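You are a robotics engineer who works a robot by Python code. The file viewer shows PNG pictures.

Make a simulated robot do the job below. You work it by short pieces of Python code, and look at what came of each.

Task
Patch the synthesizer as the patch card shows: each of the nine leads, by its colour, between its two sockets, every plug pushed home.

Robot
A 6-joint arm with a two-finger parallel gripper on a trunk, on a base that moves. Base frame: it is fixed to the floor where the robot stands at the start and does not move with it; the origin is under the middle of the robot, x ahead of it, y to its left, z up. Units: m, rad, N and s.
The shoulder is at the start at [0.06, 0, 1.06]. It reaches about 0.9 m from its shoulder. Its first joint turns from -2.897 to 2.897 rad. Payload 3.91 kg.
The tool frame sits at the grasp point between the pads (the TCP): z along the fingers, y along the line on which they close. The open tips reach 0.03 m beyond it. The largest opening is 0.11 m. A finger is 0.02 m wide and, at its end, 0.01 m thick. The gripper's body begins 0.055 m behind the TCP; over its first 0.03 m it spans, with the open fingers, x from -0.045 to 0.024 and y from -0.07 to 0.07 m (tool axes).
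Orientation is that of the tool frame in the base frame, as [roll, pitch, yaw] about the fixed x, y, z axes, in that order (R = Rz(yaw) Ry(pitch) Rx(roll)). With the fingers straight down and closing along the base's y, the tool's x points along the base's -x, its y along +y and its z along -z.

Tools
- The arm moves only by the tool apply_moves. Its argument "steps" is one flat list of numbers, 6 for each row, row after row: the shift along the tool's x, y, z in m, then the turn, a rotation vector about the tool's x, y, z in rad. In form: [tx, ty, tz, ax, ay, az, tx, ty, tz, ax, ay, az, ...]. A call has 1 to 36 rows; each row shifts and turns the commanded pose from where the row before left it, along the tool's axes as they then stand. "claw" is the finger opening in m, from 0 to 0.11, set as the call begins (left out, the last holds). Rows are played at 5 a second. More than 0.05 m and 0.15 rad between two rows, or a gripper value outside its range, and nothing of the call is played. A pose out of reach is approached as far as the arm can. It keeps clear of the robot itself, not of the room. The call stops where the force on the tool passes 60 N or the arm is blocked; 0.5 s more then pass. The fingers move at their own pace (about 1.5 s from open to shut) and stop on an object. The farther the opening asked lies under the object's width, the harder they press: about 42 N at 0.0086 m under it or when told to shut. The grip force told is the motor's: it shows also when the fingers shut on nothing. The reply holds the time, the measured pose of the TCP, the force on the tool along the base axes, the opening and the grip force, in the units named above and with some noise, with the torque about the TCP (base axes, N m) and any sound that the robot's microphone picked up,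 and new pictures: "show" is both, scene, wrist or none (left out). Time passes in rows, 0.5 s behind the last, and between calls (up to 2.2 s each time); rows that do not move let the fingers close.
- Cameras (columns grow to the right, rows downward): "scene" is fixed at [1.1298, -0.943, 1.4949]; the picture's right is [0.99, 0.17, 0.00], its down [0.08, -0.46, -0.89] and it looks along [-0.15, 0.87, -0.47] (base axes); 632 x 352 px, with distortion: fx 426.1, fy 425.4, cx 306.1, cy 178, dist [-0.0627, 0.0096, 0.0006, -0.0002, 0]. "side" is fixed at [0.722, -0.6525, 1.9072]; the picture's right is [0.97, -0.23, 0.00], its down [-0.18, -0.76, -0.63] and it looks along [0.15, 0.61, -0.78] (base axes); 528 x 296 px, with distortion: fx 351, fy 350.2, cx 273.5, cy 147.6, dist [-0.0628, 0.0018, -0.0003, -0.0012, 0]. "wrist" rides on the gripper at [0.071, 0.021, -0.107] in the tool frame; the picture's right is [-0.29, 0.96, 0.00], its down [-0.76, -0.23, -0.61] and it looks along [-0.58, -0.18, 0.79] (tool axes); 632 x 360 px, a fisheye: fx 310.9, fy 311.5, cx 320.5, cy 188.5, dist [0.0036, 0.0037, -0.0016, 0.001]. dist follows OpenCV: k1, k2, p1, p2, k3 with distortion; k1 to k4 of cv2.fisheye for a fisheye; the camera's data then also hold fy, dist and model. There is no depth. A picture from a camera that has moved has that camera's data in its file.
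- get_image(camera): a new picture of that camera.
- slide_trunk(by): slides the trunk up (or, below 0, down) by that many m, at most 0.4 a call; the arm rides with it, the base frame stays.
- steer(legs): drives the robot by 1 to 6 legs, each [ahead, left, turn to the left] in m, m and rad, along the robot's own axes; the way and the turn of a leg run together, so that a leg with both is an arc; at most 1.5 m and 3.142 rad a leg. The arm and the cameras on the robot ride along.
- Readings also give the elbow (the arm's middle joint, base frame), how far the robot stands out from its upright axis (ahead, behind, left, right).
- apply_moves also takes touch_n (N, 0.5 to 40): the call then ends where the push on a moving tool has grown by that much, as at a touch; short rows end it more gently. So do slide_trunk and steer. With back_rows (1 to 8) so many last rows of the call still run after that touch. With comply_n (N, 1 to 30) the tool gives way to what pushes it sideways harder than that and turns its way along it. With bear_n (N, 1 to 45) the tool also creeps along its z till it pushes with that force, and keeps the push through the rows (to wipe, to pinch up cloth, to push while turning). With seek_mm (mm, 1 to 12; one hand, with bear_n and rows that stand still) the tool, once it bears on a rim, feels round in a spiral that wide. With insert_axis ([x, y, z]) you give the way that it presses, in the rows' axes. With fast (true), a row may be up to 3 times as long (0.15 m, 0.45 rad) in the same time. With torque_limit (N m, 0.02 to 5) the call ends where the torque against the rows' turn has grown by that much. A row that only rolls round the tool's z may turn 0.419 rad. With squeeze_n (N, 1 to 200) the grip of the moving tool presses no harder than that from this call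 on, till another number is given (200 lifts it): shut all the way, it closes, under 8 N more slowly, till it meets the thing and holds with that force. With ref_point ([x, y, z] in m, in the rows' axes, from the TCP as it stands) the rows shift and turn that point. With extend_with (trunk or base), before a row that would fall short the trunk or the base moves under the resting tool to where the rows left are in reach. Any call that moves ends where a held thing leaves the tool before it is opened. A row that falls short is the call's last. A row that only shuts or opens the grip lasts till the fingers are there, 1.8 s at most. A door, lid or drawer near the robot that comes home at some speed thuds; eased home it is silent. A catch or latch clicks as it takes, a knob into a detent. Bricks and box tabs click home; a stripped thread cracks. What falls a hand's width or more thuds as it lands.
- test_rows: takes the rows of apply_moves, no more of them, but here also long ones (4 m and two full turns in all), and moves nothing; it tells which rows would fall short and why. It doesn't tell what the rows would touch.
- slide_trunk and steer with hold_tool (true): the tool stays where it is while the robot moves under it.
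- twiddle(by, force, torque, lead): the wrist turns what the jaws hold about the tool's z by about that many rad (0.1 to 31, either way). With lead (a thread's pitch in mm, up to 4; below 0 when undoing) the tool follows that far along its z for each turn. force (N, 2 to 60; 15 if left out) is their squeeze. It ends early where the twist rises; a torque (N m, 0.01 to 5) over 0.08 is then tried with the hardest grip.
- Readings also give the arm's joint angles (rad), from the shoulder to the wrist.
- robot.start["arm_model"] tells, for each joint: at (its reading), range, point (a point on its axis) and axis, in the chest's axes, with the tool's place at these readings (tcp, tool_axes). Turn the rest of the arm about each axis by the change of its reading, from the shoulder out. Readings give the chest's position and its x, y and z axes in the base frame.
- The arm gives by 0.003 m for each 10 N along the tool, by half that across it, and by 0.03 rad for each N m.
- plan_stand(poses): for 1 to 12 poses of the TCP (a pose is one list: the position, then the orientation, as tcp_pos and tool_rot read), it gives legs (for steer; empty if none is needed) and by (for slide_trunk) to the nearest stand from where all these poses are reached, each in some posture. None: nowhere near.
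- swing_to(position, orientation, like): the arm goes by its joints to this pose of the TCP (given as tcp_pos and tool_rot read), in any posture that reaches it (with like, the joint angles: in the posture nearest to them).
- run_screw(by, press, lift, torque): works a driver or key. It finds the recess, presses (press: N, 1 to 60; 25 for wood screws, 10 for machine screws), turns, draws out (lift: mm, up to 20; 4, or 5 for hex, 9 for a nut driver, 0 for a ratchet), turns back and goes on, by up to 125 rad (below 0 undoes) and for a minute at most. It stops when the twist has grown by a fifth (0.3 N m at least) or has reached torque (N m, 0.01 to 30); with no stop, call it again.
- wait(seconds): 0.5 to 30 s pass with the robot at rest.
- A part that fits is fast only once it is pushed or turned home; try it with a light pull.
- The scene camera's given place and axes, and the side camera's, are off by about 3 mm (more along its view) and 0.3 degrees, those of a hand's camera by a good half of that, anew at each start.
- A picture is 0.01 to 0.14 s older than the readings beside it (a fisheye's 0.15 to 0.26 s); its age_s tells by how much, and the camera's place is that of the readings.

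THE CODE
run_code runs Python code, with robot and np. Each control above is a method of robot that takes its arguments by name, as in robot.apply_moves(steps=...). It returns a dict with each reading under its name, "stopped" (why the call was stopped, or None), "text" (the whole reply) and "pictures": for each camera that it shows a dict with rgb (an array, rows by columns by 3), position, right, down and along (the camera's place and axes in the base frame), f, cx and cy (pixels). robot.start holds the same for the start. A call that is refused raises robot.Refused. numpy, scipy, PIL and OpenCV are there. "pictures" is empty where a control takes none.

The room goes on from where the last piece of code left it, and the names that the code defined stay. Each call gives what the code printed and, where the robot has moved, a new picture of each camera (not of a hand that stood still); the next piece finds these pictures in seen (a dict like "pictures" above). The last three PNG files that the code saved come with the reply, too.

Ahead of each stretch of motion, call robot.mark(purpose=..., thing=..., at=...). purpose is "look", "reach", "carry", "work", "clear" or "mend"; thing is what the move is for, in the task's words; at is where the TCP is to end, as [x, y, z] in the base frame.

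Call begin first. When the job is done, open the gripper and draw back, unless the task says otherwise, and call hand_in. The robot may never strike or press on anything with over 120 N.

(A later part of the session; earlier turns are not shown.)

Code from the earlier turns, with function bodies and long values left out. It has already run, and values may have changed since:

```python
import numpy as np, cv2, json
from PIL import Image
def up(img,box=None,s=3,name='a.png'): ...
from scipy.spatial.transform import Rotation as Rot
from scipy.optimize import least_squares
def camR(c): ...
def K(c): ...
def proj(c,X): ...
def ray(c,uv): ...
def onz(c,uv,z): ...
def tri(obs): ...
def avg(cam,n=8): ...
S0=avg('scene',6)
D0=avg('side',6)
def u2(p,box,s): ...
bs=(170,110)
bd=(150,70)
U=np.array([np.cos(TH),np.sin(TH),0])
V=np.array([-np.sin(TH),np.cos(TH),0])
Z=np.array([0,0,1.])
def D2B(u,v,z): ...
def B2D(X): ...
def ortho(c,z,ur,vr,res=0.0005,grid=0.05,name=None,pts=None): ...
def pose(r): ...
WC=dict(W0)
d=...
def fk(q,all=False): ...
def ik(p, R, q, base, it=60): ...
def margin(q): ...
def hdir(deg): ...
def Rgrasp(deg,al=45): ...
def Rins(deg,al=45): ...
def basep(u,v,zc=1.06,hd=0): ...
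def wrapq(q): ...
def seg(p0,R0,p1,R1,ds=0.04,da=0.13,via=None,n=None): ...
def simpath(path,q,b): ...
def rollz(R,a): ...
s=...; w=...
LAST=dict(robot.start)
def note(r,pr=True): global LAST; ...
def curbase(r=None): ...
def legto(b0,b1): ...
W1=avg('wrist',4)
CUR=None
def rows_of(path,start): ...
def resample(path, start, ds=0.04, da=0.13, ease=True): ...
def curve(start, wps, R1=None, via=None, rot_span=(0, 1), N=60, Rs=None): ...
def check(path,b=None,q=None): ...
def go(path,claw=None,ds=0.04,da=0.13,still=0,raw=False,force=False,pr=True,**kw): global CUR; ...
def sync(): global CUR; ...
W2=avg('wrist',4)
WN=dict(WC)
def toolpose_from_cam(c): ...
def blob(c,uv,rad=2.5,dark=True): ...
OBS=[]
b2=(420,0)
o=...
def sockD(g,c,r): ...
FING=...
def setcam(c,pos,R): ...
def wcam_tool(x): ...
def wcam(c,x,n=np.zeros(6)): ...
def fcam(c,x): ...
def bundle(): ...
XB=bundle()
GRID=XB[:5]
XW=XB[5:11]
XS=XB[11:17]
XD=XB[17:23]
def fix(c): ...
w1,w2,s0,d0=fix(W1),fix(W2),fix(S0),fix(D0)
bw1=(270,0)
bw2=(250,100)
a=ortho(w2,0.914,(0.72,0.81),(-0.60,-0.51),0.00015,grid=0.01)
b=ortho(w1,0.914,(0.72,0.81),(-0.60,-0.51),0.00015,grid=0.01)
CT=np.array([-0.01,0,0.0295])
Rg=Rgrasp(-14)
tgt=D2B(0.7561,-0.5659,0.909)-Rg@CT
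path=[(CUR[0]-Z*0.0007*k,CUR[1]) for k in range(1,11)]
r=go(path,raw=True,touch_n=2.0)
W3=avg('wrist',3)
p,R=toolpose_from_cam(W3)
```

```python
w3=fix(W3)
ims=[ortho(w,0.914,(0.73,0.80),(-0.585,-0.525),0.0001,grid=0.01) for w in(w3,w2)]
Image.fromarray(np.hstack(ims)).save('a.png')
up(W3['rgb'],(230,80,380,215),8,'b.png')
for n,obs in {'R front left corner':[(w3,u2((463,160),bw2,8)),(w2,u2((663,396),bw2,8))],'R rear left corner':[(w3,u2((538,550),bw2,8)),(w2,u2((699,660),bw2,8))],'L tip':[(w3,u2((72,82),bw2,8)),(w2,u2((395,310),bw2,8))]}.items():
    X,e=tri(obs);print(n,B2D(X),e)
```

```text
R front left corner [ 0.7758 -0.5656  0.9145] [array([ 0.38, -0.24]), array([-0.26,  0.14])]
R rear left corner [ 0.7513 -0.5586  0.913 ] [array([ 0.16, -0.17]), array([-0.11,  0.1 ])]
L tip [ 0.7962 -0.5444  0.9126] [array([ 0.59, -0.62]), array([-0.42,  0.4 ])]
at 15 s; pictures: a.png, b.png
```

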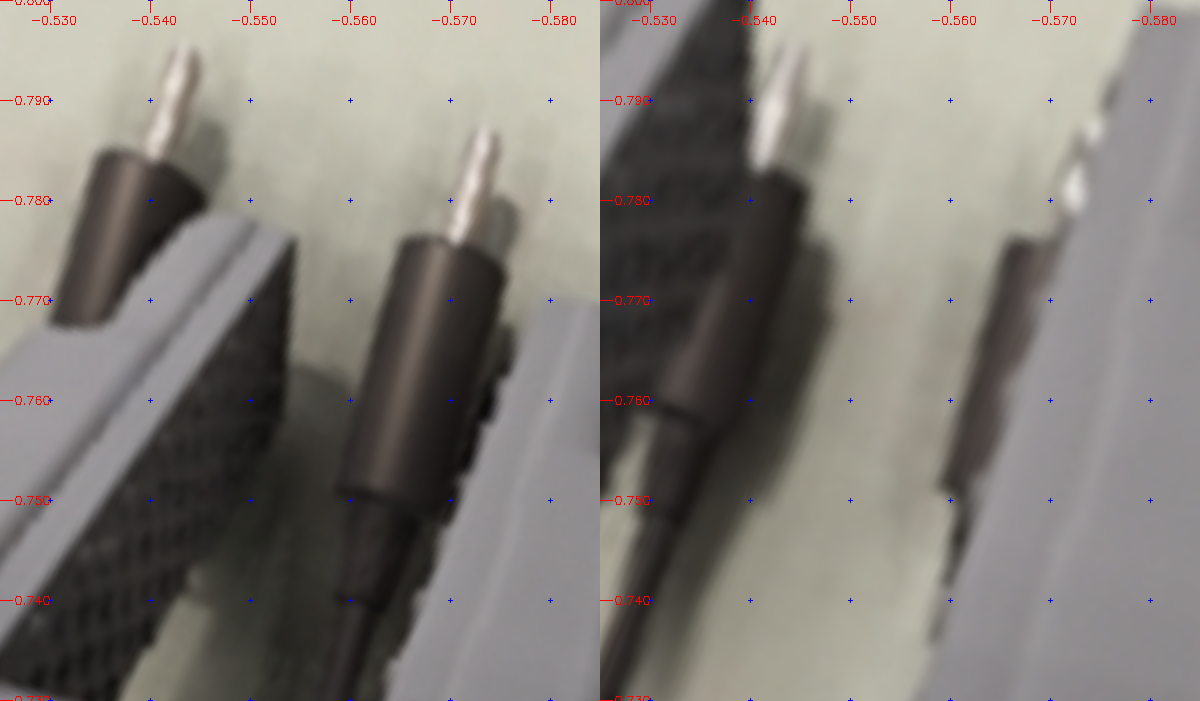

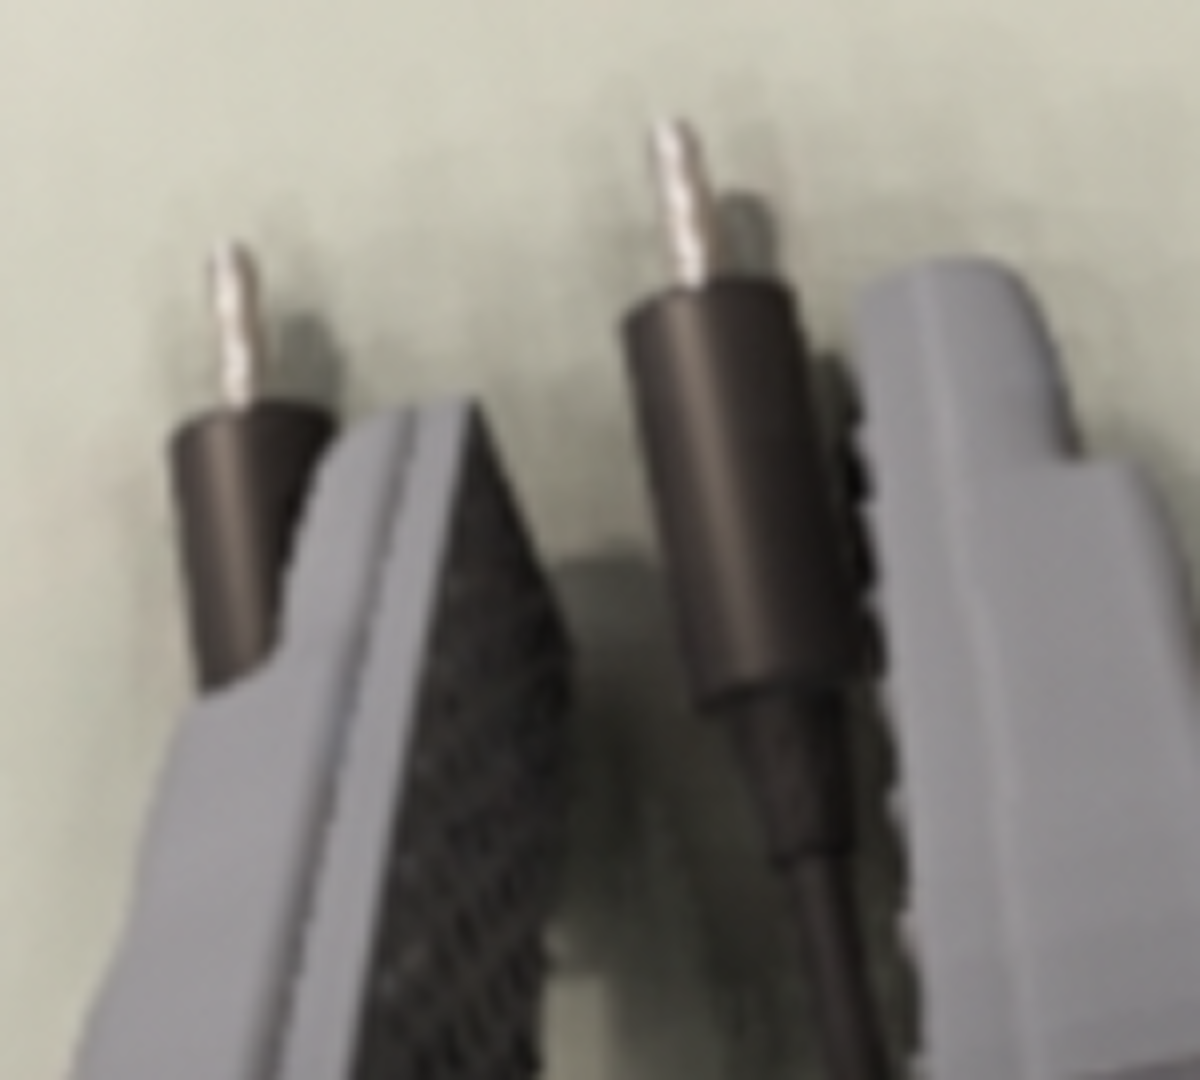

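```python
ZM=0.908;ZA=0.9135
r=go([(CUR[0]+0.0004*Z+0.0015*CUR[1][:,1],CUR[1])],raw=True,claw=0.0,still=3)
W4=avg('wrist',3);up(W4['rgb'],(250,70,400,205),8,'a.png')
```

```text
sim n 1 margin 0.64 minq6 0.56 jump 0.01 [-0.56  0.33  0.    2.02 -1.26  0.56 -1.3 ]
t 16.2 tcpD [ 0.7419 -0.5656  0.9387] F [0.4, 1.0, -0.1] M [0.0, -0.03, 0.03] w 0.0096 42.2 q [-0.539, 0.321, 0.0, 2.014, -1.258, 0.548, -1.326] stop None
   | mean force: [-0.04, 0.02, 0.12]
   | joints allow a turn about the tool's z of: [4.363, -1.571]
   err mm [-1.4 -3.9  2.1] deg [-0.08 -0.03 -0.03]
at 16 s; pictures: scene, wrist, side, a.png
```

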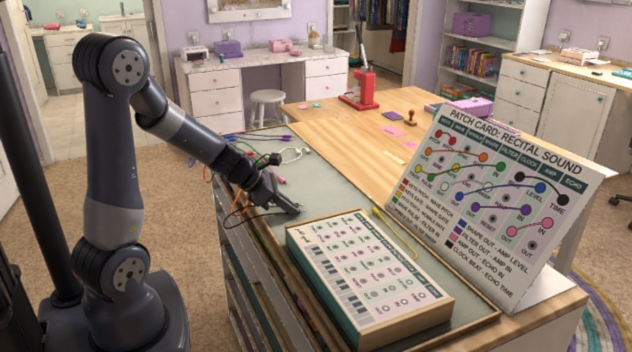

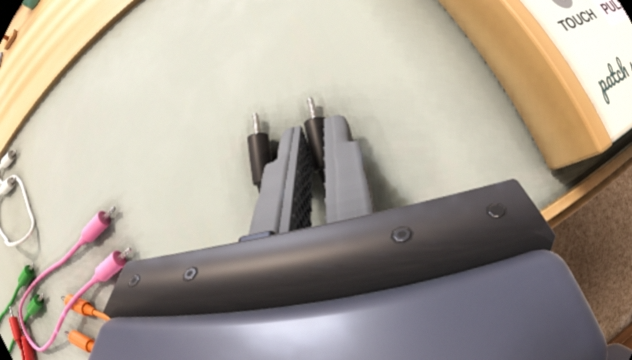

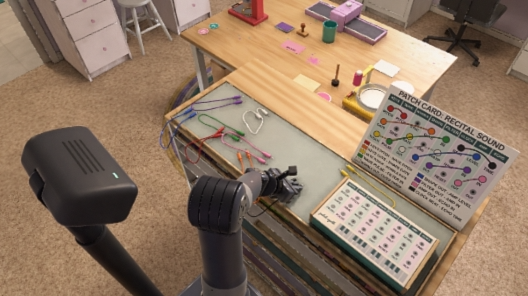

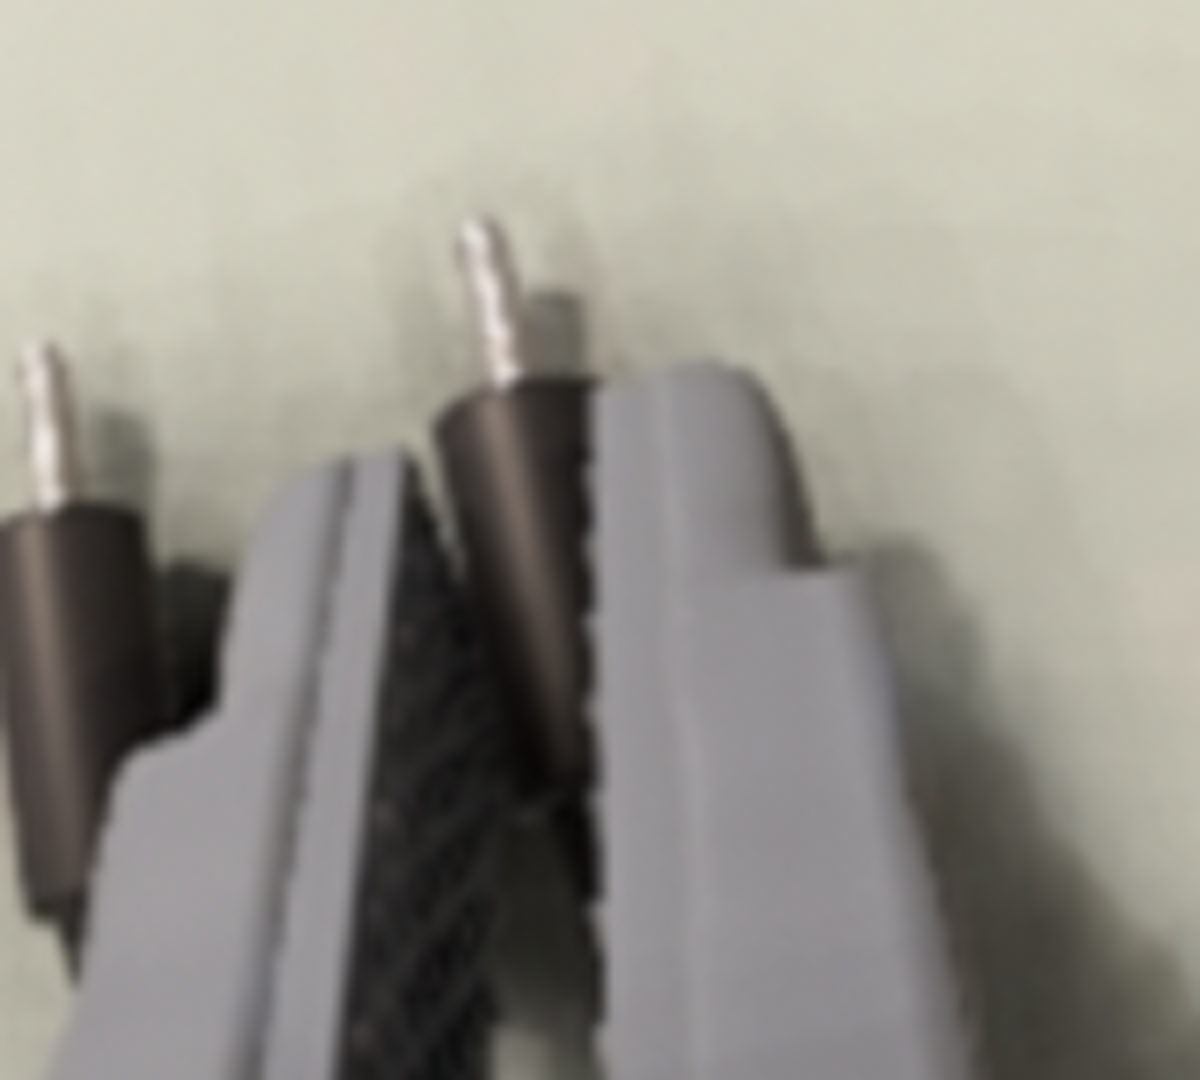

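```python
w4=fix(W4)
for n,W in(('W2',W2),('W3',W3),('W4',W4)):
    p,R=toolpose_from_cam(W);print(n,B2D(p),W['age_s'])
print('L tip',B2D(onz(w3,u2((72,82),bw2,8),ZA)),B2D(onz(w4,u2((40,342),(250,70),8),ZA)))
print('R tip',B2D(onz(w3,u2((672,118),(230,80),8),ZA)),B2D(onz(w4,u2((478,215),(250,70),8),ZA)))
pp,RR=fk(np.array(LAST['joint angles']));Ac=np.array(LAST['chest axes']).T;print('fk',B2D(Ac@pp+LAST['chest position']),LAST['chest position'],LAST['robot x, y, heading'])
# image flow between W3 and W4 on the desk
for pt in [(100,225),(112,265),(580,18),(604,160),(10,160)]:
    x,y=pt;a=cv2.cvtColor(W3['rgb'],7).astype(np.float32);b=cv2.cvtColor(W4['rgb'],7).astype(np.float32)
    n,st,_=cv2.calcOpticalFlowPyrLK(a.astype(np.uint8),b.astype(np.uint8),np.float32([[pt]]),None,winSize=(25,25))
    z=0.952 if x>500 else ZA
    print(pt,n.ravel()-pt,(B2D(onz(w4,n.ravel(),z))-B2D(onz(w3,pt,z)))*1000)
```

```text
W2 [ 0.7387 -0.5628  1.0199] 0.24
W3 [ 0.7431 -0.5609  0.9364] 0.216
W4 [ 0.7432 -0.5662  0.9381] 0.234
L tip [[ 0.7955 -0.5441  0.9135]] [[ 0.7966 -0.5464  0.9135]]
R tip [[ 0.7873 -0.5742  0.9135]] [[ 0.7885 -0.5769  0.9135]]
fk [ 0.7428 -0.5656  0.9377] [0.6096, -0.4196, 0.9817] [0.6141, -0.4195, 0.58]
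(100, 225) [-1.2722  1.3485] [[ 0.8228 -1.2451  0.    ]]
(112, 265) [-1.1663  0.9994] [[ 0.5218 -1.5209  0.    ]]
(580, 18) [-3.3775  1.9857] [[ 0.5272 -3.959   0.    ]]
(604, 160) [-4.319   3.0151] [[-0.0181 -3.6548  0.    ]]
(10, 160) [-0.416   0.8489] [[2.6481 0.5014 0.    ]]
at 16 s; pictures: none, as the robot has not moved
```

```python
def go(path,claw=None,ds=0.04,da=0.13,still=0,raw=False,force=False,pr=True,gain=0.3,**kw):
    global CUR
    pa=path if raw else resample(path,CUR,ds,da)
    qq,w,s,j=check(pa)
    if not force: assert qq is not None and w>0.02 and j<0.8,'path not good'
    pa=pa+[pa[-1]]*still
    while pa:
        ch,pa=pa[:36],pa[36:]
        a=dict(steps=[float(x) for x in rows_of(ch,CUR).ravel()],**kw)
        if claw is not None:a['claw']=float(claw)
        r=note(robot.apply_moves(**a),pr);p,R=pose(r);pc,Rc=ch[-1]
        print('   err mm',(B2D(p-pc)*1000).round(1),'deg',np.degrees(Rot.from_matrix(R@Rc.T).as_rotvec()).round(2))
        if r['stopped'] and 'touch_n' in kw and not kw.get('back_rows'):
            d=pc-CUR[0];d/=np.linalg.norm(d)+1e-12;pc=CUR[0]+d*((p-CUR[0])@d)
        if np.linalg.norm(p-pc)>0.005 or 'bear_n' in kw or 'comply_n' in kw: CUR=(p,R)
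        else: CUR=(pc+gain*(p-pc),Rot.from_rotvec(gain*Rot.from_matrix(R@Rc.T).as_rotvec()).as_matrix()@Rc)
        if r['stopped']:break
    return r
def wat(c,ps=None):
    p,R=ps or CUR;w=wcam_tool(XW);return setcam(c,p+R@w['position'],R@camR(w))
AX=np.array([1,0,1])/np.sqrt(2);NX=np.array([1,0,-1])/np.sqrt(2)
def inhand(uv,h):
    w=wcam_tool(XW);d=ray(w,uv)[0];t=((CT+h*NX-w['position'])@NX)/(d@NX);X=w['position']+t*d
    print('tip: along %.4f y %.4f'%((X-CT)@AX,X[1]));return X
TIP=inhand(u2((478,215),(250,70),8),0.0043)
CUR=(D2B(0.7426,-0.5645,0.9375),CUR[1])
Ri=Rins(0);rv=Rot.from_matrix(rollz(CUR[1],np.pi).T@Ri).as_rotvec();R0=CUR[1]
Rs=lambda f: rollz(R0,np.pi*f)@Rot.from_rotvec(rv*f).as_matrix()
top=D2B(0.76,-0.63,1.31)
robot.mark(purpose='carry',thing='black lead, first plug to ECHO TIME',at=list(map(float,D2B(*sockD(GRID,7,0))-Ri@TIP-0.013*Z)))
r=go(curve(CUR,[CUR[0]+0.25*Z,top],Rs=Rs,rot_span=(0.08,1)),da=0.14,still=1)
```

```text
tip: along 0.0321 y -0.0003
sim n 24 margin 0.65 minq6 0.58 jump 0.12 [-0.22 -0.02  0.    1.17 -0.16  1.22  0.21]
t 21.4 tcpD [ 0.7586 -0.6321  1.3092] F [0.2, -0.5, 0.0] M [-0.05, -0.01, -0.01] w 0.0097 41.9 q [-0.201, -0.016, 0.0, 1.168, -0.147, 1.215, 0.188] stop None
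   | joints allow a turn about the tool's z of: [2.793, -3.142]
   err mm [-1.4 -2.1 -0.8] deg [ 0.1  -0.11  0.13]
at 22 s; pictures: scene, wrist, side
```

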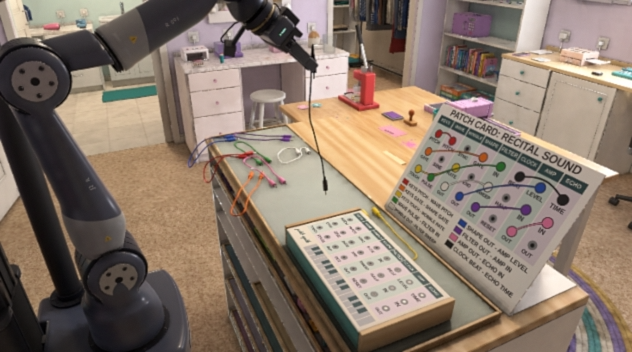

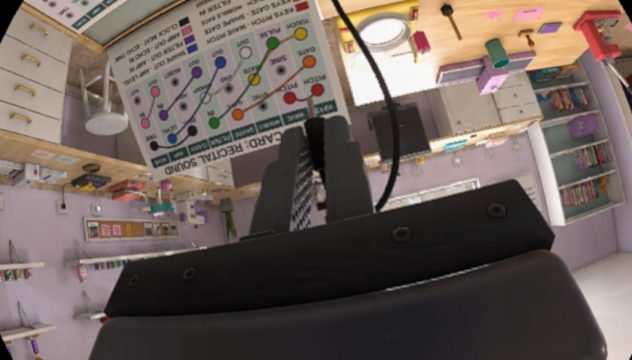

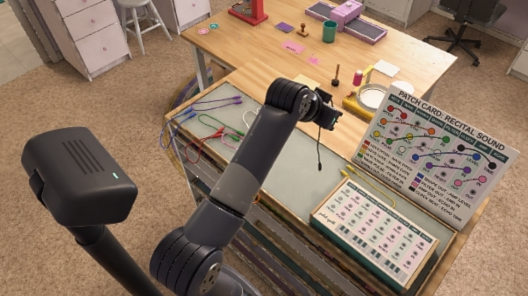

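```python
def snap(n=3):
    global W,S,D,w,s,d
    W=avg('wrist',n);S=avg('scene',n);D=avg('side',n);w=wat(W);s=fix(S);d=fix(D)
snap()
a=cv2.resize(S['rgb'][30:210,280:360],None,fx=5,fy=5,interpolation=cv2.INTER_CUBIC);b=cv2.resize(D['rgb'][80:180,295:355],None,fx=9,fy=9,interpolation=cv2.INTER_CUBIC)
Image.fromarray(np.hstack([a,b])).save('a.png')
up(W['rgb'][::-1,::-1].copy(),(632-350,360-190,632-100,360),5,'b.png')
X,e=tri([(s,(325.3,185)),(d,(319.3,167))]);print(B2D(X),e)
print('held tip',B2D(CUR[0]+CUR[1]@TIP),proj(s,CUR[0]+CUR[1]@TIP))
```

```text
[ 0.8315 -0.5975  0.9865] [array([-0.35,  0.23]), array([ 0.21, -0.23])]
held tip [ 0.7833 -0.6309  1.2638] [[313.2629  78.553 ]]
at 24 s; pictures: a.png, b.png
```

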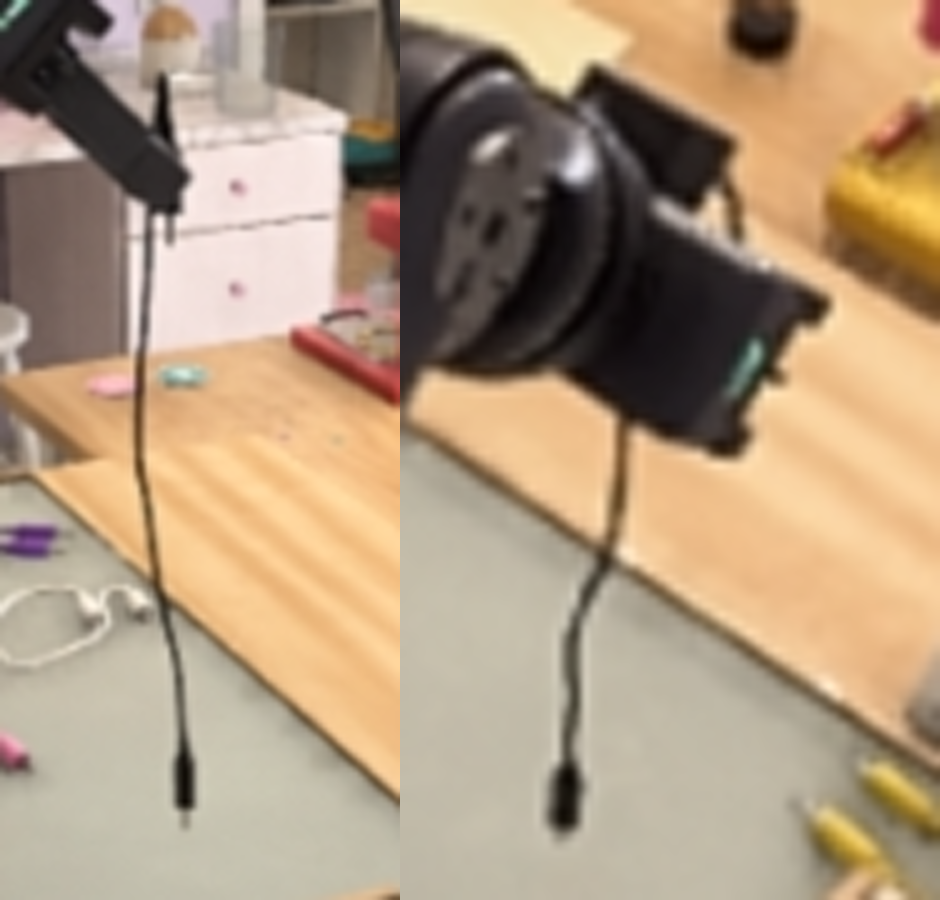

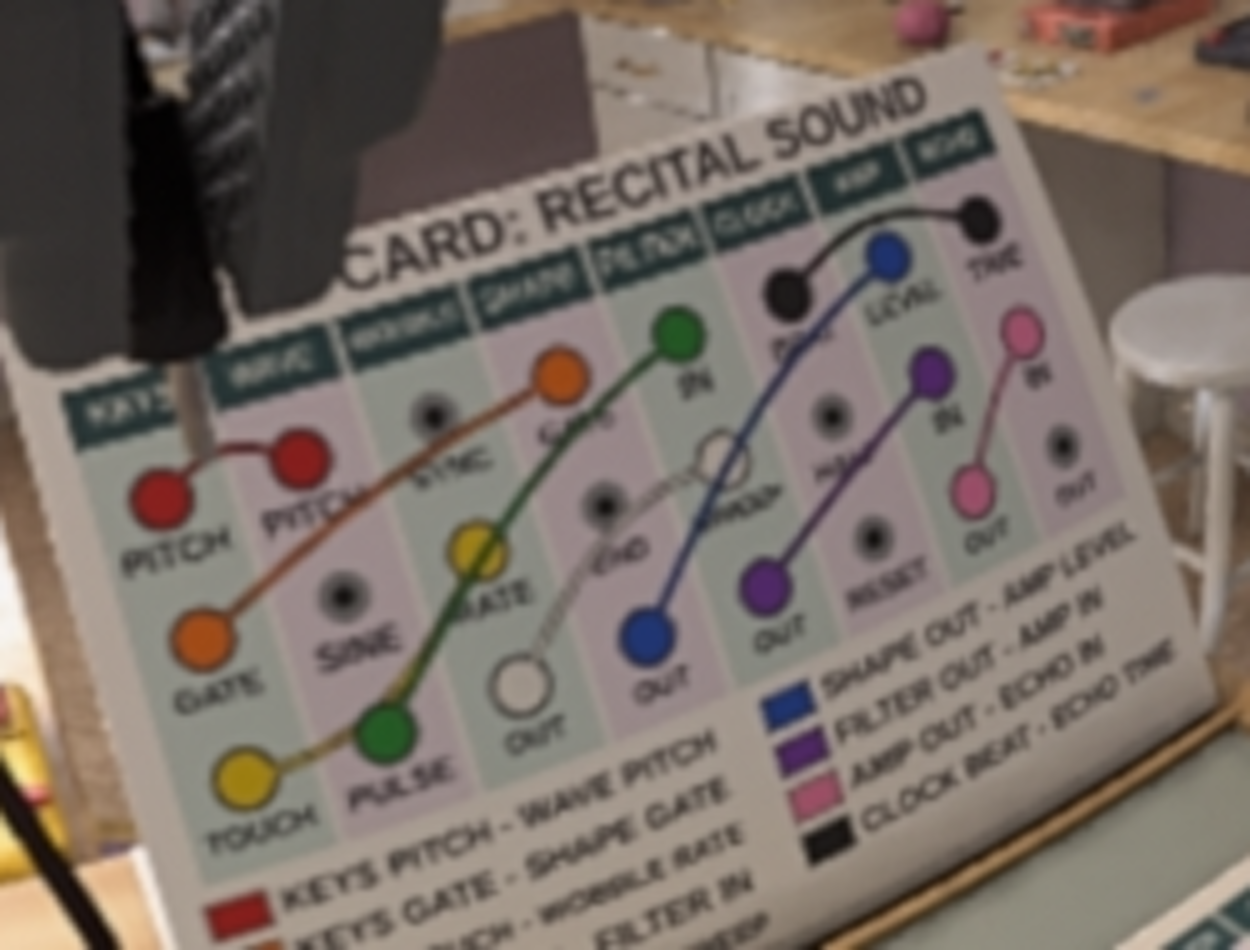

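```python
def sockB(c,r): return D2B(*sockD(GRID,c,r))
def tipto(X,R): return X-R@TIP
Ri=Rins(0)
robot.mark(purpose='carry',thing='black lead, first plug to CLOCK BEAT',at=list(map(float,tipto(sockB(5,0)-0.013*Z,Ri))))
t1=tipto(D2B(0.755,-0.525,1.205),Ri)
p1=curve(CUR,[tipto(D2B(0.76,-0.53,1.26),Ri),t1],Ri)
p2=curve((t1,Ri),[tipto(D2B(0.755,-0.53,1.12),Ri),tipto(sockB(5,0)+0.09*Z,Ri),tipto(sockB(5,0)+0.010*Z,Ri)])
r=go(p1+p2,ds=0.025,still=2)
snap()
up(W['rgb'][::-1,::-1].copy(),(632-420,360-200,632-200,360),5,'a.png')
```

```text
sim n 26 margin 0.77 minq6 0.55 jump 0.12 [ 0.56  0.37  0.    1.67  0.81  0.55 -1.15]
t 30.5 tcpD [ 0.8139 -0.8979  1.0051] F [0.2, -0.5, 0.0] M [-0.02, 0.03, -0.01] w 0.0097 42.3 q [0.56, 0.384, 0.0, 1.658, 0.803, 0.552, -1.148] stop None
   | mean force: [0.25, -0.05, 0.09]
   | joints allow a turn about the tool's z of: [4.189, -1.745]
   err mm [-1.5  0.8 -2.4] deg [-0.23  0.22  0.22]
at 31 s; pictures: scene, wrist, side, a.png
```

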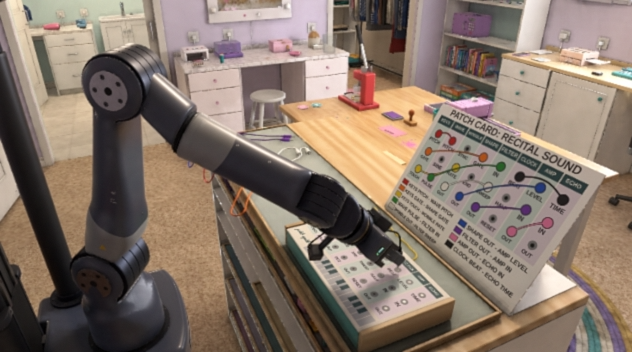

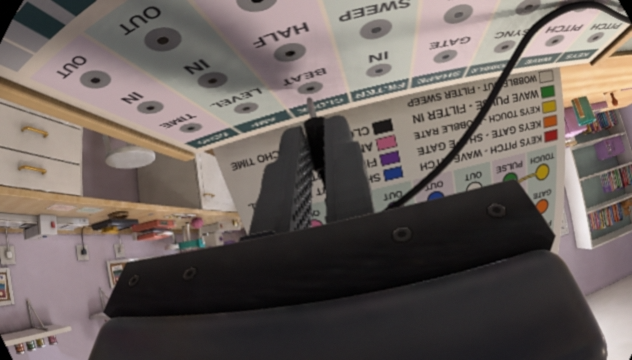

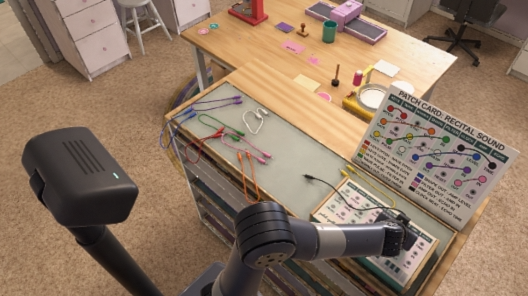

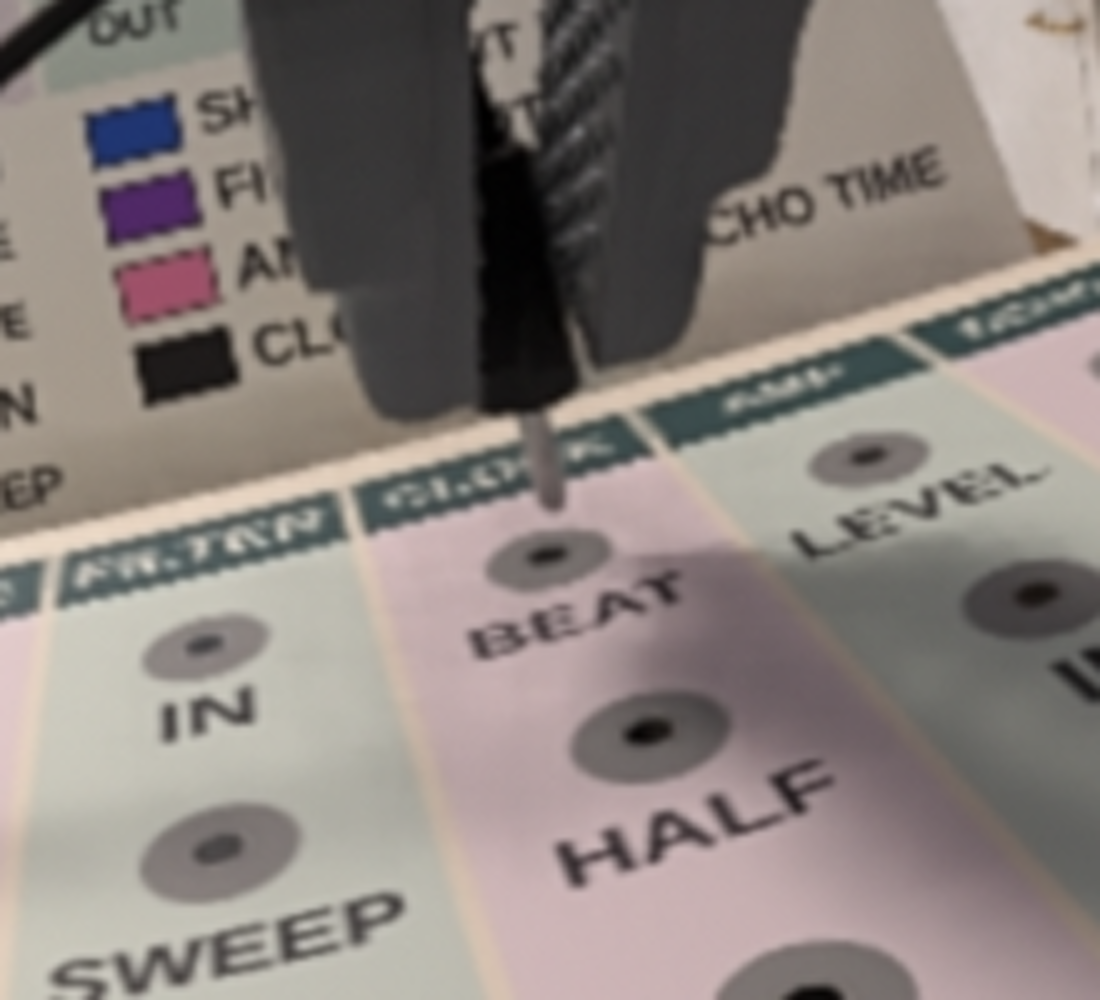

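```python
def patch(c,X,half=0.012,res=0.0002):
    n=int(half/res);k=np.arange(-n,n+1)*res;VV,UU=np.meshgrid(-k,-k)
    Pp=X+UU[...,None]*U+VV[...,None]*V;uv=proj(c,Pp.reshape(-1,3)).reshape(2*n+1,2*n+1,2).astype(np.float32)
    H,Wd=c['rgb'].shape[:2];ok=(uv[...,0]>0)&(uv[...,0]<Wd-1)&(uv[...,1]>0)&(uv[...,1]<H-1)
    return cv2.remap(c['rgb'],uv[...,0],uv[...,1],cv2.INTER_CUBIC),Pp,ok
def findholes(c,skip=(),maxd=0.26,search=0.006,thr=0.62):
    out=[];res=0.0002;k=np.arange(-28,29)*res;rr=np.hypot(*np.meshgrid(k,k));T=cv2.GaussianBlur((rr>0.002).astype(np.float32),(0,0),2.5)
    for cc in range(8):
        for r_ in range(3):
            X=sockB(cc,r_)
            if (cc,r_) in skip or np.linalg.norm(X-c['position'])>maxd or (X-c['position'])@c['along']<0.02:continue
            im,Pp,ok=patch(c,X,search+0.0056)
            if not ok[20:-20,20:-20].all():continue
            m=cv2.matchTemplate(im.astype(np.float32).mean(2),T,cv2.TM_CCOEFF_NORMED);y,x=np.unravel_index(m.argmax(),m.shape)
            if m.max()>thr and 0<y<m.shape[0]-1 and 0<x<m.shape[1]-1: out.append((cc,r_,proj(c,Pp[y+28,x+28])[0],float(m.max())))
    return out
def pnp(Wp,L,ps):
    Xs=np.array([sockB(a,b_) for a,b_,*_ in L]);uv=np.array([l[2] for l in L])
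    def ps_(x): return ps[0]+x[:3],Rot.from_rotvec(x[3:]).as_matrix()@ps[1]
    f=lambda x:np.r_[((proj(wat(Wp,ps_(x)),Xs)-uv)/0.25).ravel(),x[:3]/0.004,x[3:]/0.004]
    s_=least_squares(f,np.zeros(6),x_scale=0.001,loss='cauchy',f_scale=2)
    e=(proj(wat(Wp,ps_(s_.x)),Xs)-uv);print('pnp n',len(L),'shift mm',(B2D(s_.x[:3])*1000).round(2),'rot deg',np.degrees(B2D(s_.x[3:])).round(2),'res',np.linalg.norm(e,axis=1).round(1))
    return ps_(s_.x)
L=findholes(w);print([(a,b,round(q,2)) for a,b,_,q in L])
OBS.append((W,'w',[l[:3] for l in L if l[3]>0.75]))
FING.append(((0.01,-0.0049,0.03),u2((408,447),(250,70),8)))
XB=bundle();GRID=XB[:5];XW=XB[5:11];XS=XB[11:17];XD=XB[17:23]
w=wat(W);ps=pnp(W,L,CUR)
tipuv=np.array([631,359])-np.array(u2((554,512),(212,160),5));print(tipuv,u2((478,215),(250,70),8))
TIP=inhand(tipuv,0.0043)
print('tip-socket mm',B2D(ps[0]+ps[1]@TIP-sockB(5,0))*1000,'axis',B2D(ps[1]@AX))
up(S['rgb'],(365,225,425,285),14,'a.png');print(proj(fix(S),[ps[0]+ps[1]@TIP,sockB(5,0)]))
```

```text
[(6, 2, 0.92), (7, 2, 0.91)]
grid [ 0.8396 -0.7075  0.9537 -0.0033  0.0381] [0.0008 0.0005 0.0009 0.0018 0.0001]
wrist [-0.0007  0.0009  0.0006 -0.     -0.0028 -0.0025] [0.0005 0.0003 0.0009 0.0012 0.002  0.0016]
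scene [-0.0006  0.0006 -0.0019 -0.0061  0.0018  0.0008] side [ 0.0005  0.0004 -0.0007  0.0008 -0.0001 -0.0009] finger [ 0.0002 -0.0013] rms 0.8552571019550778
[[-0.0001  0.0006  0.0003 -0.0003 -0.0003  0.0005]
 [ 0.0004 -0.0003  0.0003 -0.0001 -0.0003 -0.0004]
 [-0.0002 -0.0003 -0.0005 -0.     -0.      0.0001]]
pnp n 2 shift mm [-1.89  0.24 -1.06] rot deg [-0.07  0.    0.06] res [0.1 0.1]
[308.6  97. ] (309.3125, 96.4375)
tip: along 0.0321 y -0.0007
tip-socket mm [-2.3258 -1.2056  6.0967] axis [-0.0017 -0.0015 -1.    ]
[[396.9181 267.5711]
 [397.2452 269.3375]]
at 31 s; pictures: a.png
```

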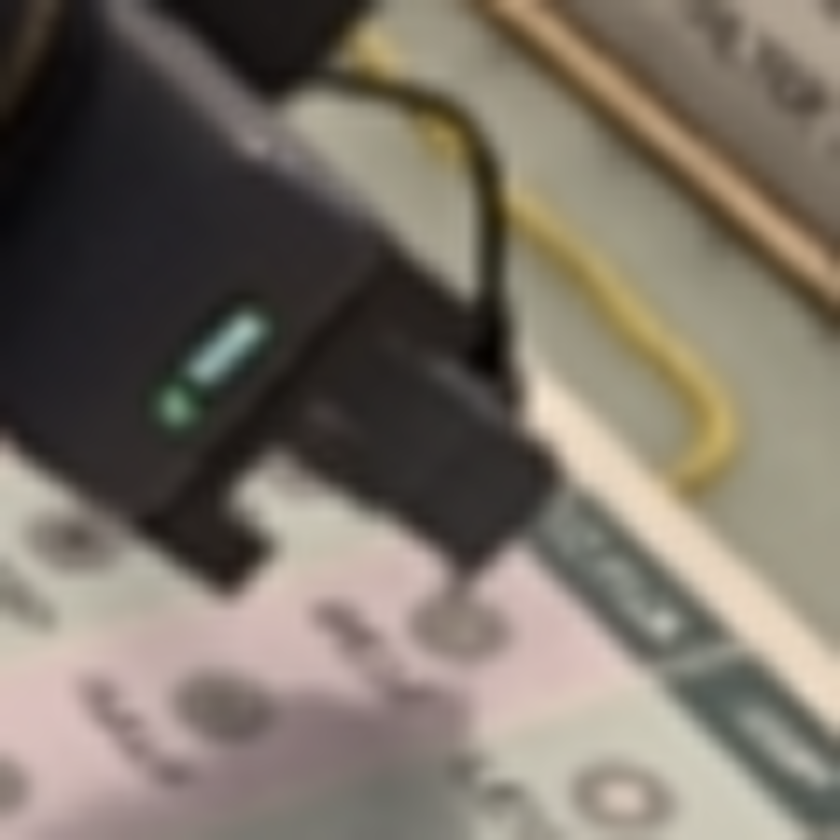

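```python
def locate(Wp,skip=(),ps=None,show='b.png'):
    ps0=ps or CUR;best=None
    for dz in(0,-0.003,0.003):
        L=findholes(wat(Wp,(ps0[0]+dz*Z,ps0[1])),skip,thr=0.75)
        if best is None or len(L)>len(best):best=L
    ps=pnp(Wp,best,ps0)
    L=findholes(wat(Wp,ps),skip,search=0.003,thr=0.7);ps=pnp(Wp,L,ps0)
    if show:
        im=cv2.resize(Wp['rgb'][:200],None,fx=2.5,fy=2.5,interpolation=cv2.INTER_CUBIC)
        for a,b_,uv,q in L: cv2.drawMarker(im,tuple(int(round(x)) for x in (uv+.5)*2.5-.5),(0,255,0),cv2.MARKER_CROSS,7,1)
        Image.fromarray(im[::-1,::-1]).save(show)
    return ps,L
ps,L=locate(W)
OBS[-1]=(W,'w',[l[:3] for l in L])
XB=bundle();GRID=XB[:5];XW=XB[5:11];XS=XB[11:17];XD=XB[17:23]
ps,L=locate(W);print([(a,b,round(q,2)) for a,b,_,q in L])
TIP=inhand(tipuv,0.0043)
print('tip-socket mm',B2D(ps[0]+ps[1]@TIP-sockB(5,0))*1000,'axis',B2D(ps[1]@AX))
print((proj(fix(S),[ps[0]+ps[1]@TIP,ps[0]+ps[1]@(TIP-0.013*AX),ps[0]+ps[1]@(TIP-0.049*AX),sockB(5,0)])-[365,225]+.5)*14)
```

```text
pnp n 14 shift mm [-1.58  0.09 -1.21] rot deg [-0.08  0.06 -0.12] res [0.1 0.1 0.1 0.1 0.2 0.1 0.2 0.1 0.2 0.6 0.1 0.2 0.  0.1]
pnp n 15 shift mm [-1.61  0.14 -1.18] rot deg [-0.11  0.1  -0.15] res [0.2 0.1 0.1 0.1 0.2 0.1 0.1 0.  0.4 0.  0.7 0.  0.3 0.1 0.2]
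grid [ 0.8396 -0.7074  0.9535 -0.0023  0.0381] [0.0007 0.0004 0.0008 0.0014 0.0001]
wrist [-0.0007  0.001   0.0009  0.0006 -0.0034 -0.0024] [0.0004 0.0003 0.0009 0.0009 0.0014 0.0012]
scene [-0.0003  0.0005 -0.0018 -0.0061  0.0014  0.0014] side [ 0.0006  0.0004 -0.0007  0.0006 -0.0004 -0.0003] finger [ 0.0002 -0.0011] rms 0.8410058651151445
[[-0.0002  0.0005  0.0005 -0.0005 -0.0004  0.0006]
 [ 0.0003 -0.0003  0.0001 -0.     -0.0001 -0.    ]
 [-0.0001 -0.0003 -0.0005  0.0002 -0.0001 -0.0004]]
pnp n 14 shift mm [-1.5   0.08 -1.18] rot deg [-0.06  0.15 -0.01] res [0.1 0.  0.1 0.1 0.1 0.1 0.1 0.2 0.1 0.5 0.  0.3 0.  0.1]
pnp n 15 shift mm [-1.48  0.1  -1.19] rot deg [-0.07  0.15 -0.05] res [0.  0.1 0.1 0.2 0.1 0.  0.  0.  0.4 0.  0.4 0.1 0.2 0.  0.1]
[(0, 0, 0.78), (1, 0, 0.81), (2, 0, 0.86), (3, 0, 0.82), (3, 1, 0.72), (4, 0, 0.85), (4, 1, 0.83), (5, 0, 0.83), (5, 1, 0.82), (6, 0, 0.82), (6, 1, 0.77), (6, 2, 0.89), (7, 0, 0.82), (7, 1, 0.86), (7, 2, 0.89)]
tip: along 0.0321 y -0.0007
tip-socket mm [-2.3016 -1.3997  6.0268] axis [-0.0043 -0.0016 -1.    ]
[[454.9128 604.2236]
 [464.9515 529.4252]
 [493.4428 315.9556]
 [458.5736 627.7548]]
at 31 s; pictures: b.png
```

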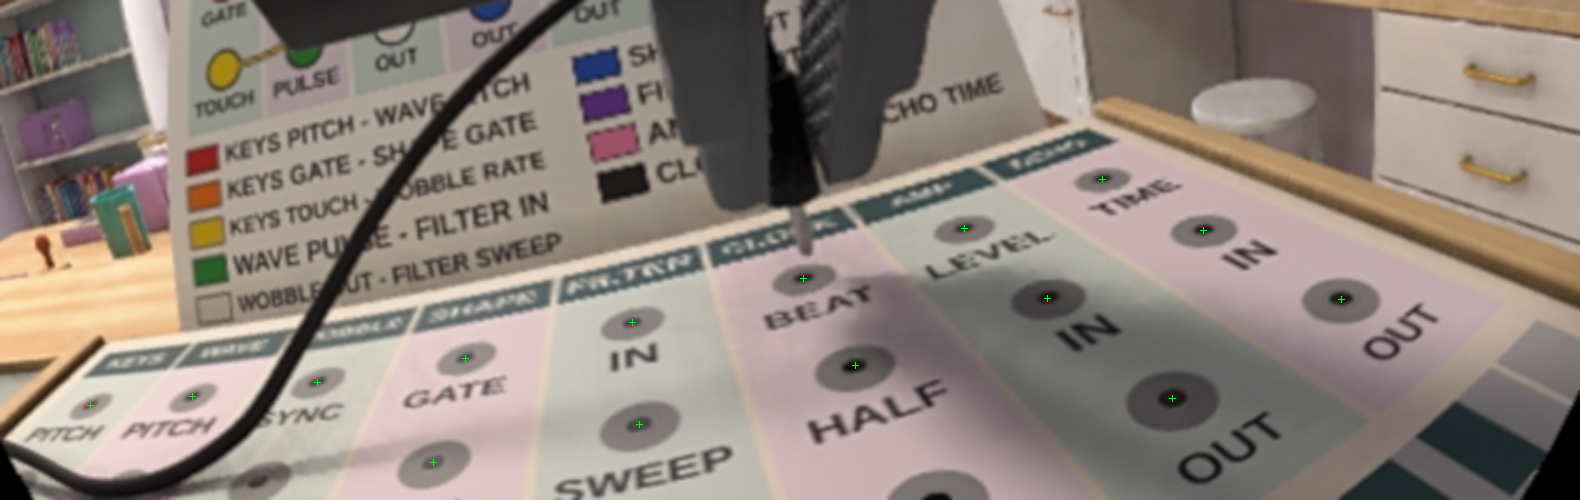

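```python
e=ps[0]+ps[1]@TIP-sockB(5,0);P0=CUR[0]-e  # commanded place with the tip at the mouth
robot.mark(purpose='work',thing='black plug into CLOCK BEAT',at=list(map(float,P0-0.013*Z)))
Rc=CUR[1]
path=[(P0+0.003*Z,Rc)]+[(P0+(0.003-0.001*k)*Z,Rc) for k in range(1,17)]
r=go(path,raw=True,touch_n=5.0)
print('depth mm',(P0-pose(r)[0])[2]*1000)
snap();ps,L=locate(W,skip=[(5,0)]);print('tip-socket mm',B2D(ps[0]+ps[1]@TIP-sockB(5,0))*1000)
def wz(name='a.png'): up(W['rgb'][::-1,::-1].copy(),(632-370,360-190,632-250,360-60),8,name)
wz()
```

```text
sim n 17 margin 0.96 minq6 0.51 jump 0.01 [ 0.55  0.41  0.    1.69  0.88  0.51 -1.23]
t 33.2 tcpD [ 0.8163 -0.8973  0.9975] F [-1.1, -0.7, 1.2] M [-0.01, 0.04, -0.03] w 0.0097 41.8 q [0.553, 0.4, 0.0, 1.663, 0.822, 0.532, -1.168] stop stopped in row 11: the force on the tool changed by as much as was asked; the commanded pose now lies on the row's line, as far along as the tool got
   | joints allow a turn about the tool's z of: [4.189, -1.745]
   | stopped in row 11: the force on the tool changed by as much as was asked; the commanded pose now lies on the row's line, as far along as the tool got
   err mm [-1.  -0.2  9.8] deg [-0.25  0.3   0.04]
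depth mm 3.238910056875266
pnp n 12 shift mm [0.12 0.83 0.53] rot deg [-0.08  0.02 -0.05] res [0.2 0.1 0.2 0.2 0.1 0.1 0.5 0.3 0.3 0.1 0.2 0.3]
pnp n 13 shift mm [0.13 0.88 0.52] rot deg [-0.09  0.05 -0.08] res [0.1 0.2 0.2 0.2 0.2 0.1 0.2 0.4 0.3 0.1 0.2 0.  0.3]
tip-socket mm [ 0.4734  0.1844 -1.576 ]
at 33 s; pictures: scene, wrist, side, b.png, a.png
```

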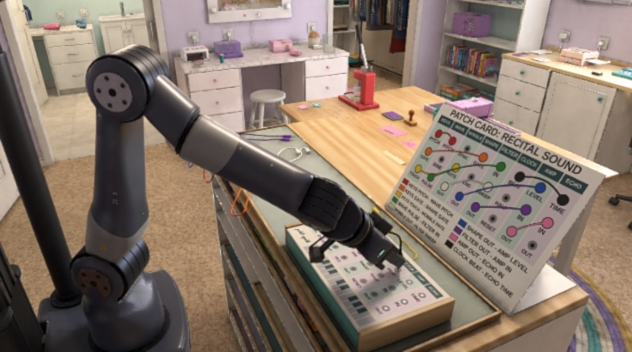

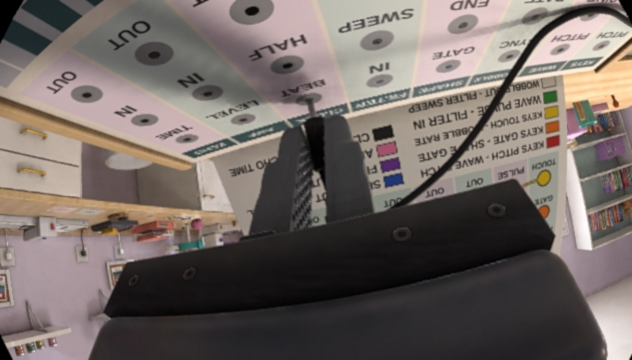

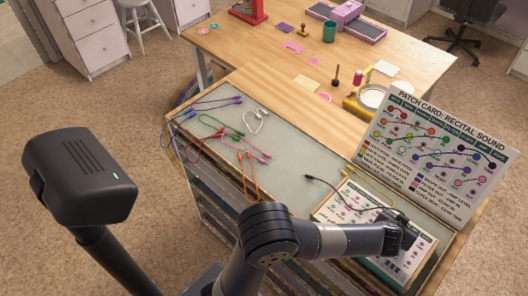

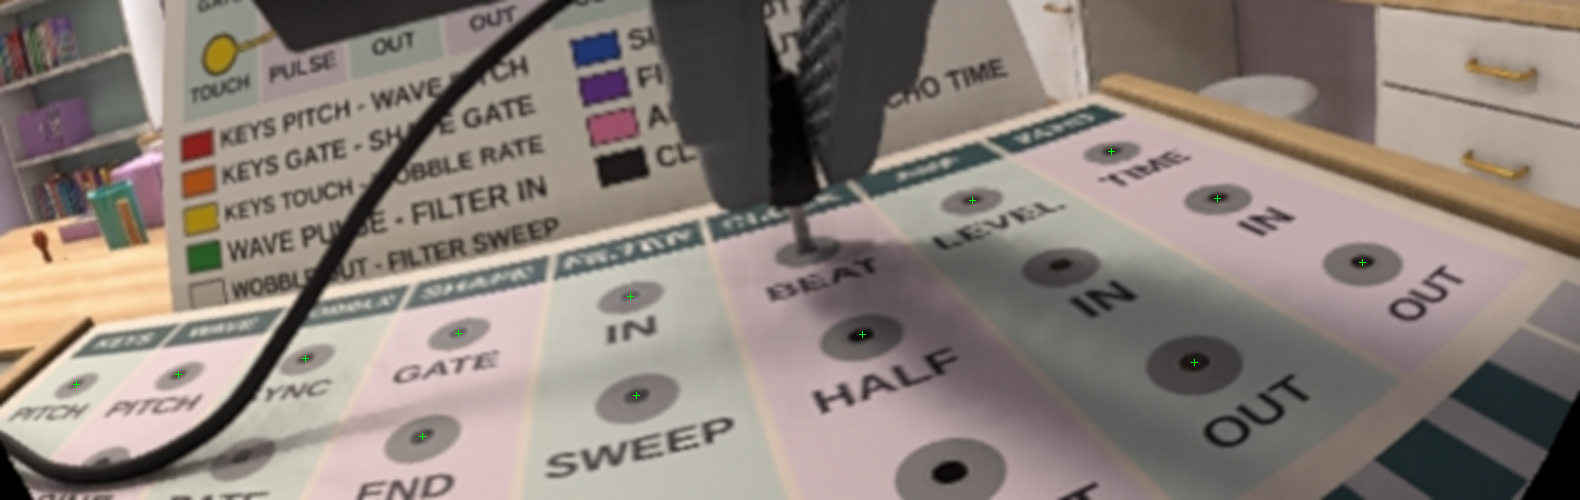

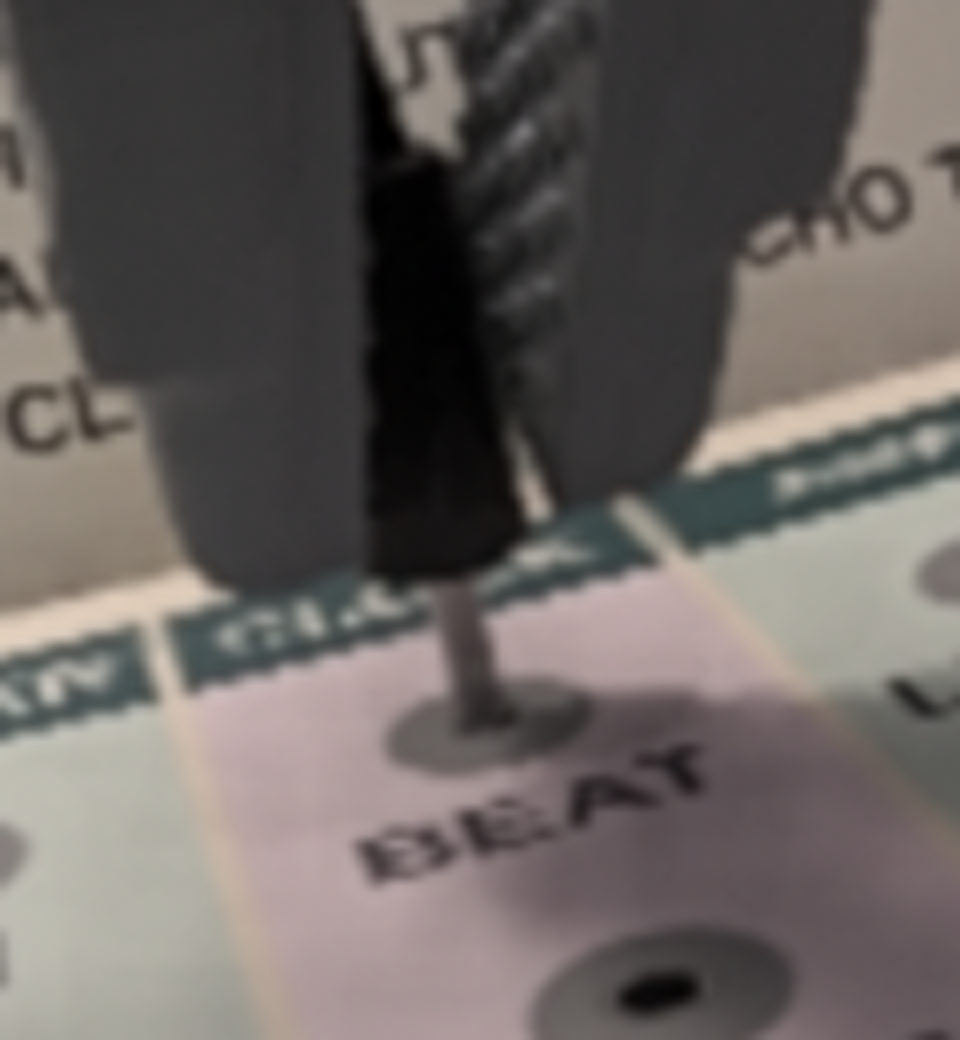

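```python
def press(n=18,seek=3,rows=3,ax=None):
    global CUR
    ax=CUR[1].T@(-Z) if ax is None else ax;p0=pose(LAST)[0]
    r=note(robot.apply_moves(steps=[0.]*(6*rows),bear_n=n,seek_mm=seek,insert_axis=[float(x) for x in ax]));sync();print('moved mm',B2D(CUR[0]-p0)*1000);return r
r=press()
snap();ps,L=locate(W,skip=[(5,0)]);print('tip-socket mm',B2D(ps[0]+ps[1]@TIP-sockB(5,0))*1000);wz()
```

```text
t 37.8 tcpD [ 0.8141 -0.8976  0.9838] F [-1.8, -1.0, 2.6] M [-0.02, 0.08, 0.04] w 0.0096 41.8 q [0.576, 0.419, 0.0, 1.719, 1.075, 0.496, -1.428] stop stopped in row 3: it sank and bears again, or is held from two sides; the commanded pose is now the measured one
   | mean force: [-1.49, -0.77, 7.04]
   | joints allow a turn about the tool's z of: [4.363, -1.571]
   | the tool went since the first touch: [-0.0012, -0.0017, -0.0075]
   | heard: snap
   | stopped in row 3: it sank and bears again, or is held from two sides; the commanded pose is now the measured one
moved mm [ -2.1621  -0.3677 -13.7   ]
pnp n 6 shift mm [-0.38 -0.1   0.12] rot deg [ 0.02 -0.12 -0.04] res [0.1 0.1 0.2 0.3 0.  0. ]
pnp n 10 shift mm [-0.43  0.06  0.13] rot deg [-0.01 -0.05 -0.1 ] res [0.1 0.2 0.2 0.1 0.6 0.1 0.1 0.6 0.  0. ]
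tip-socket mm [  0.8273  -0.037  -14.0079]
at 38 s; pictures: scene, wrist, side, b.png, a.png
```

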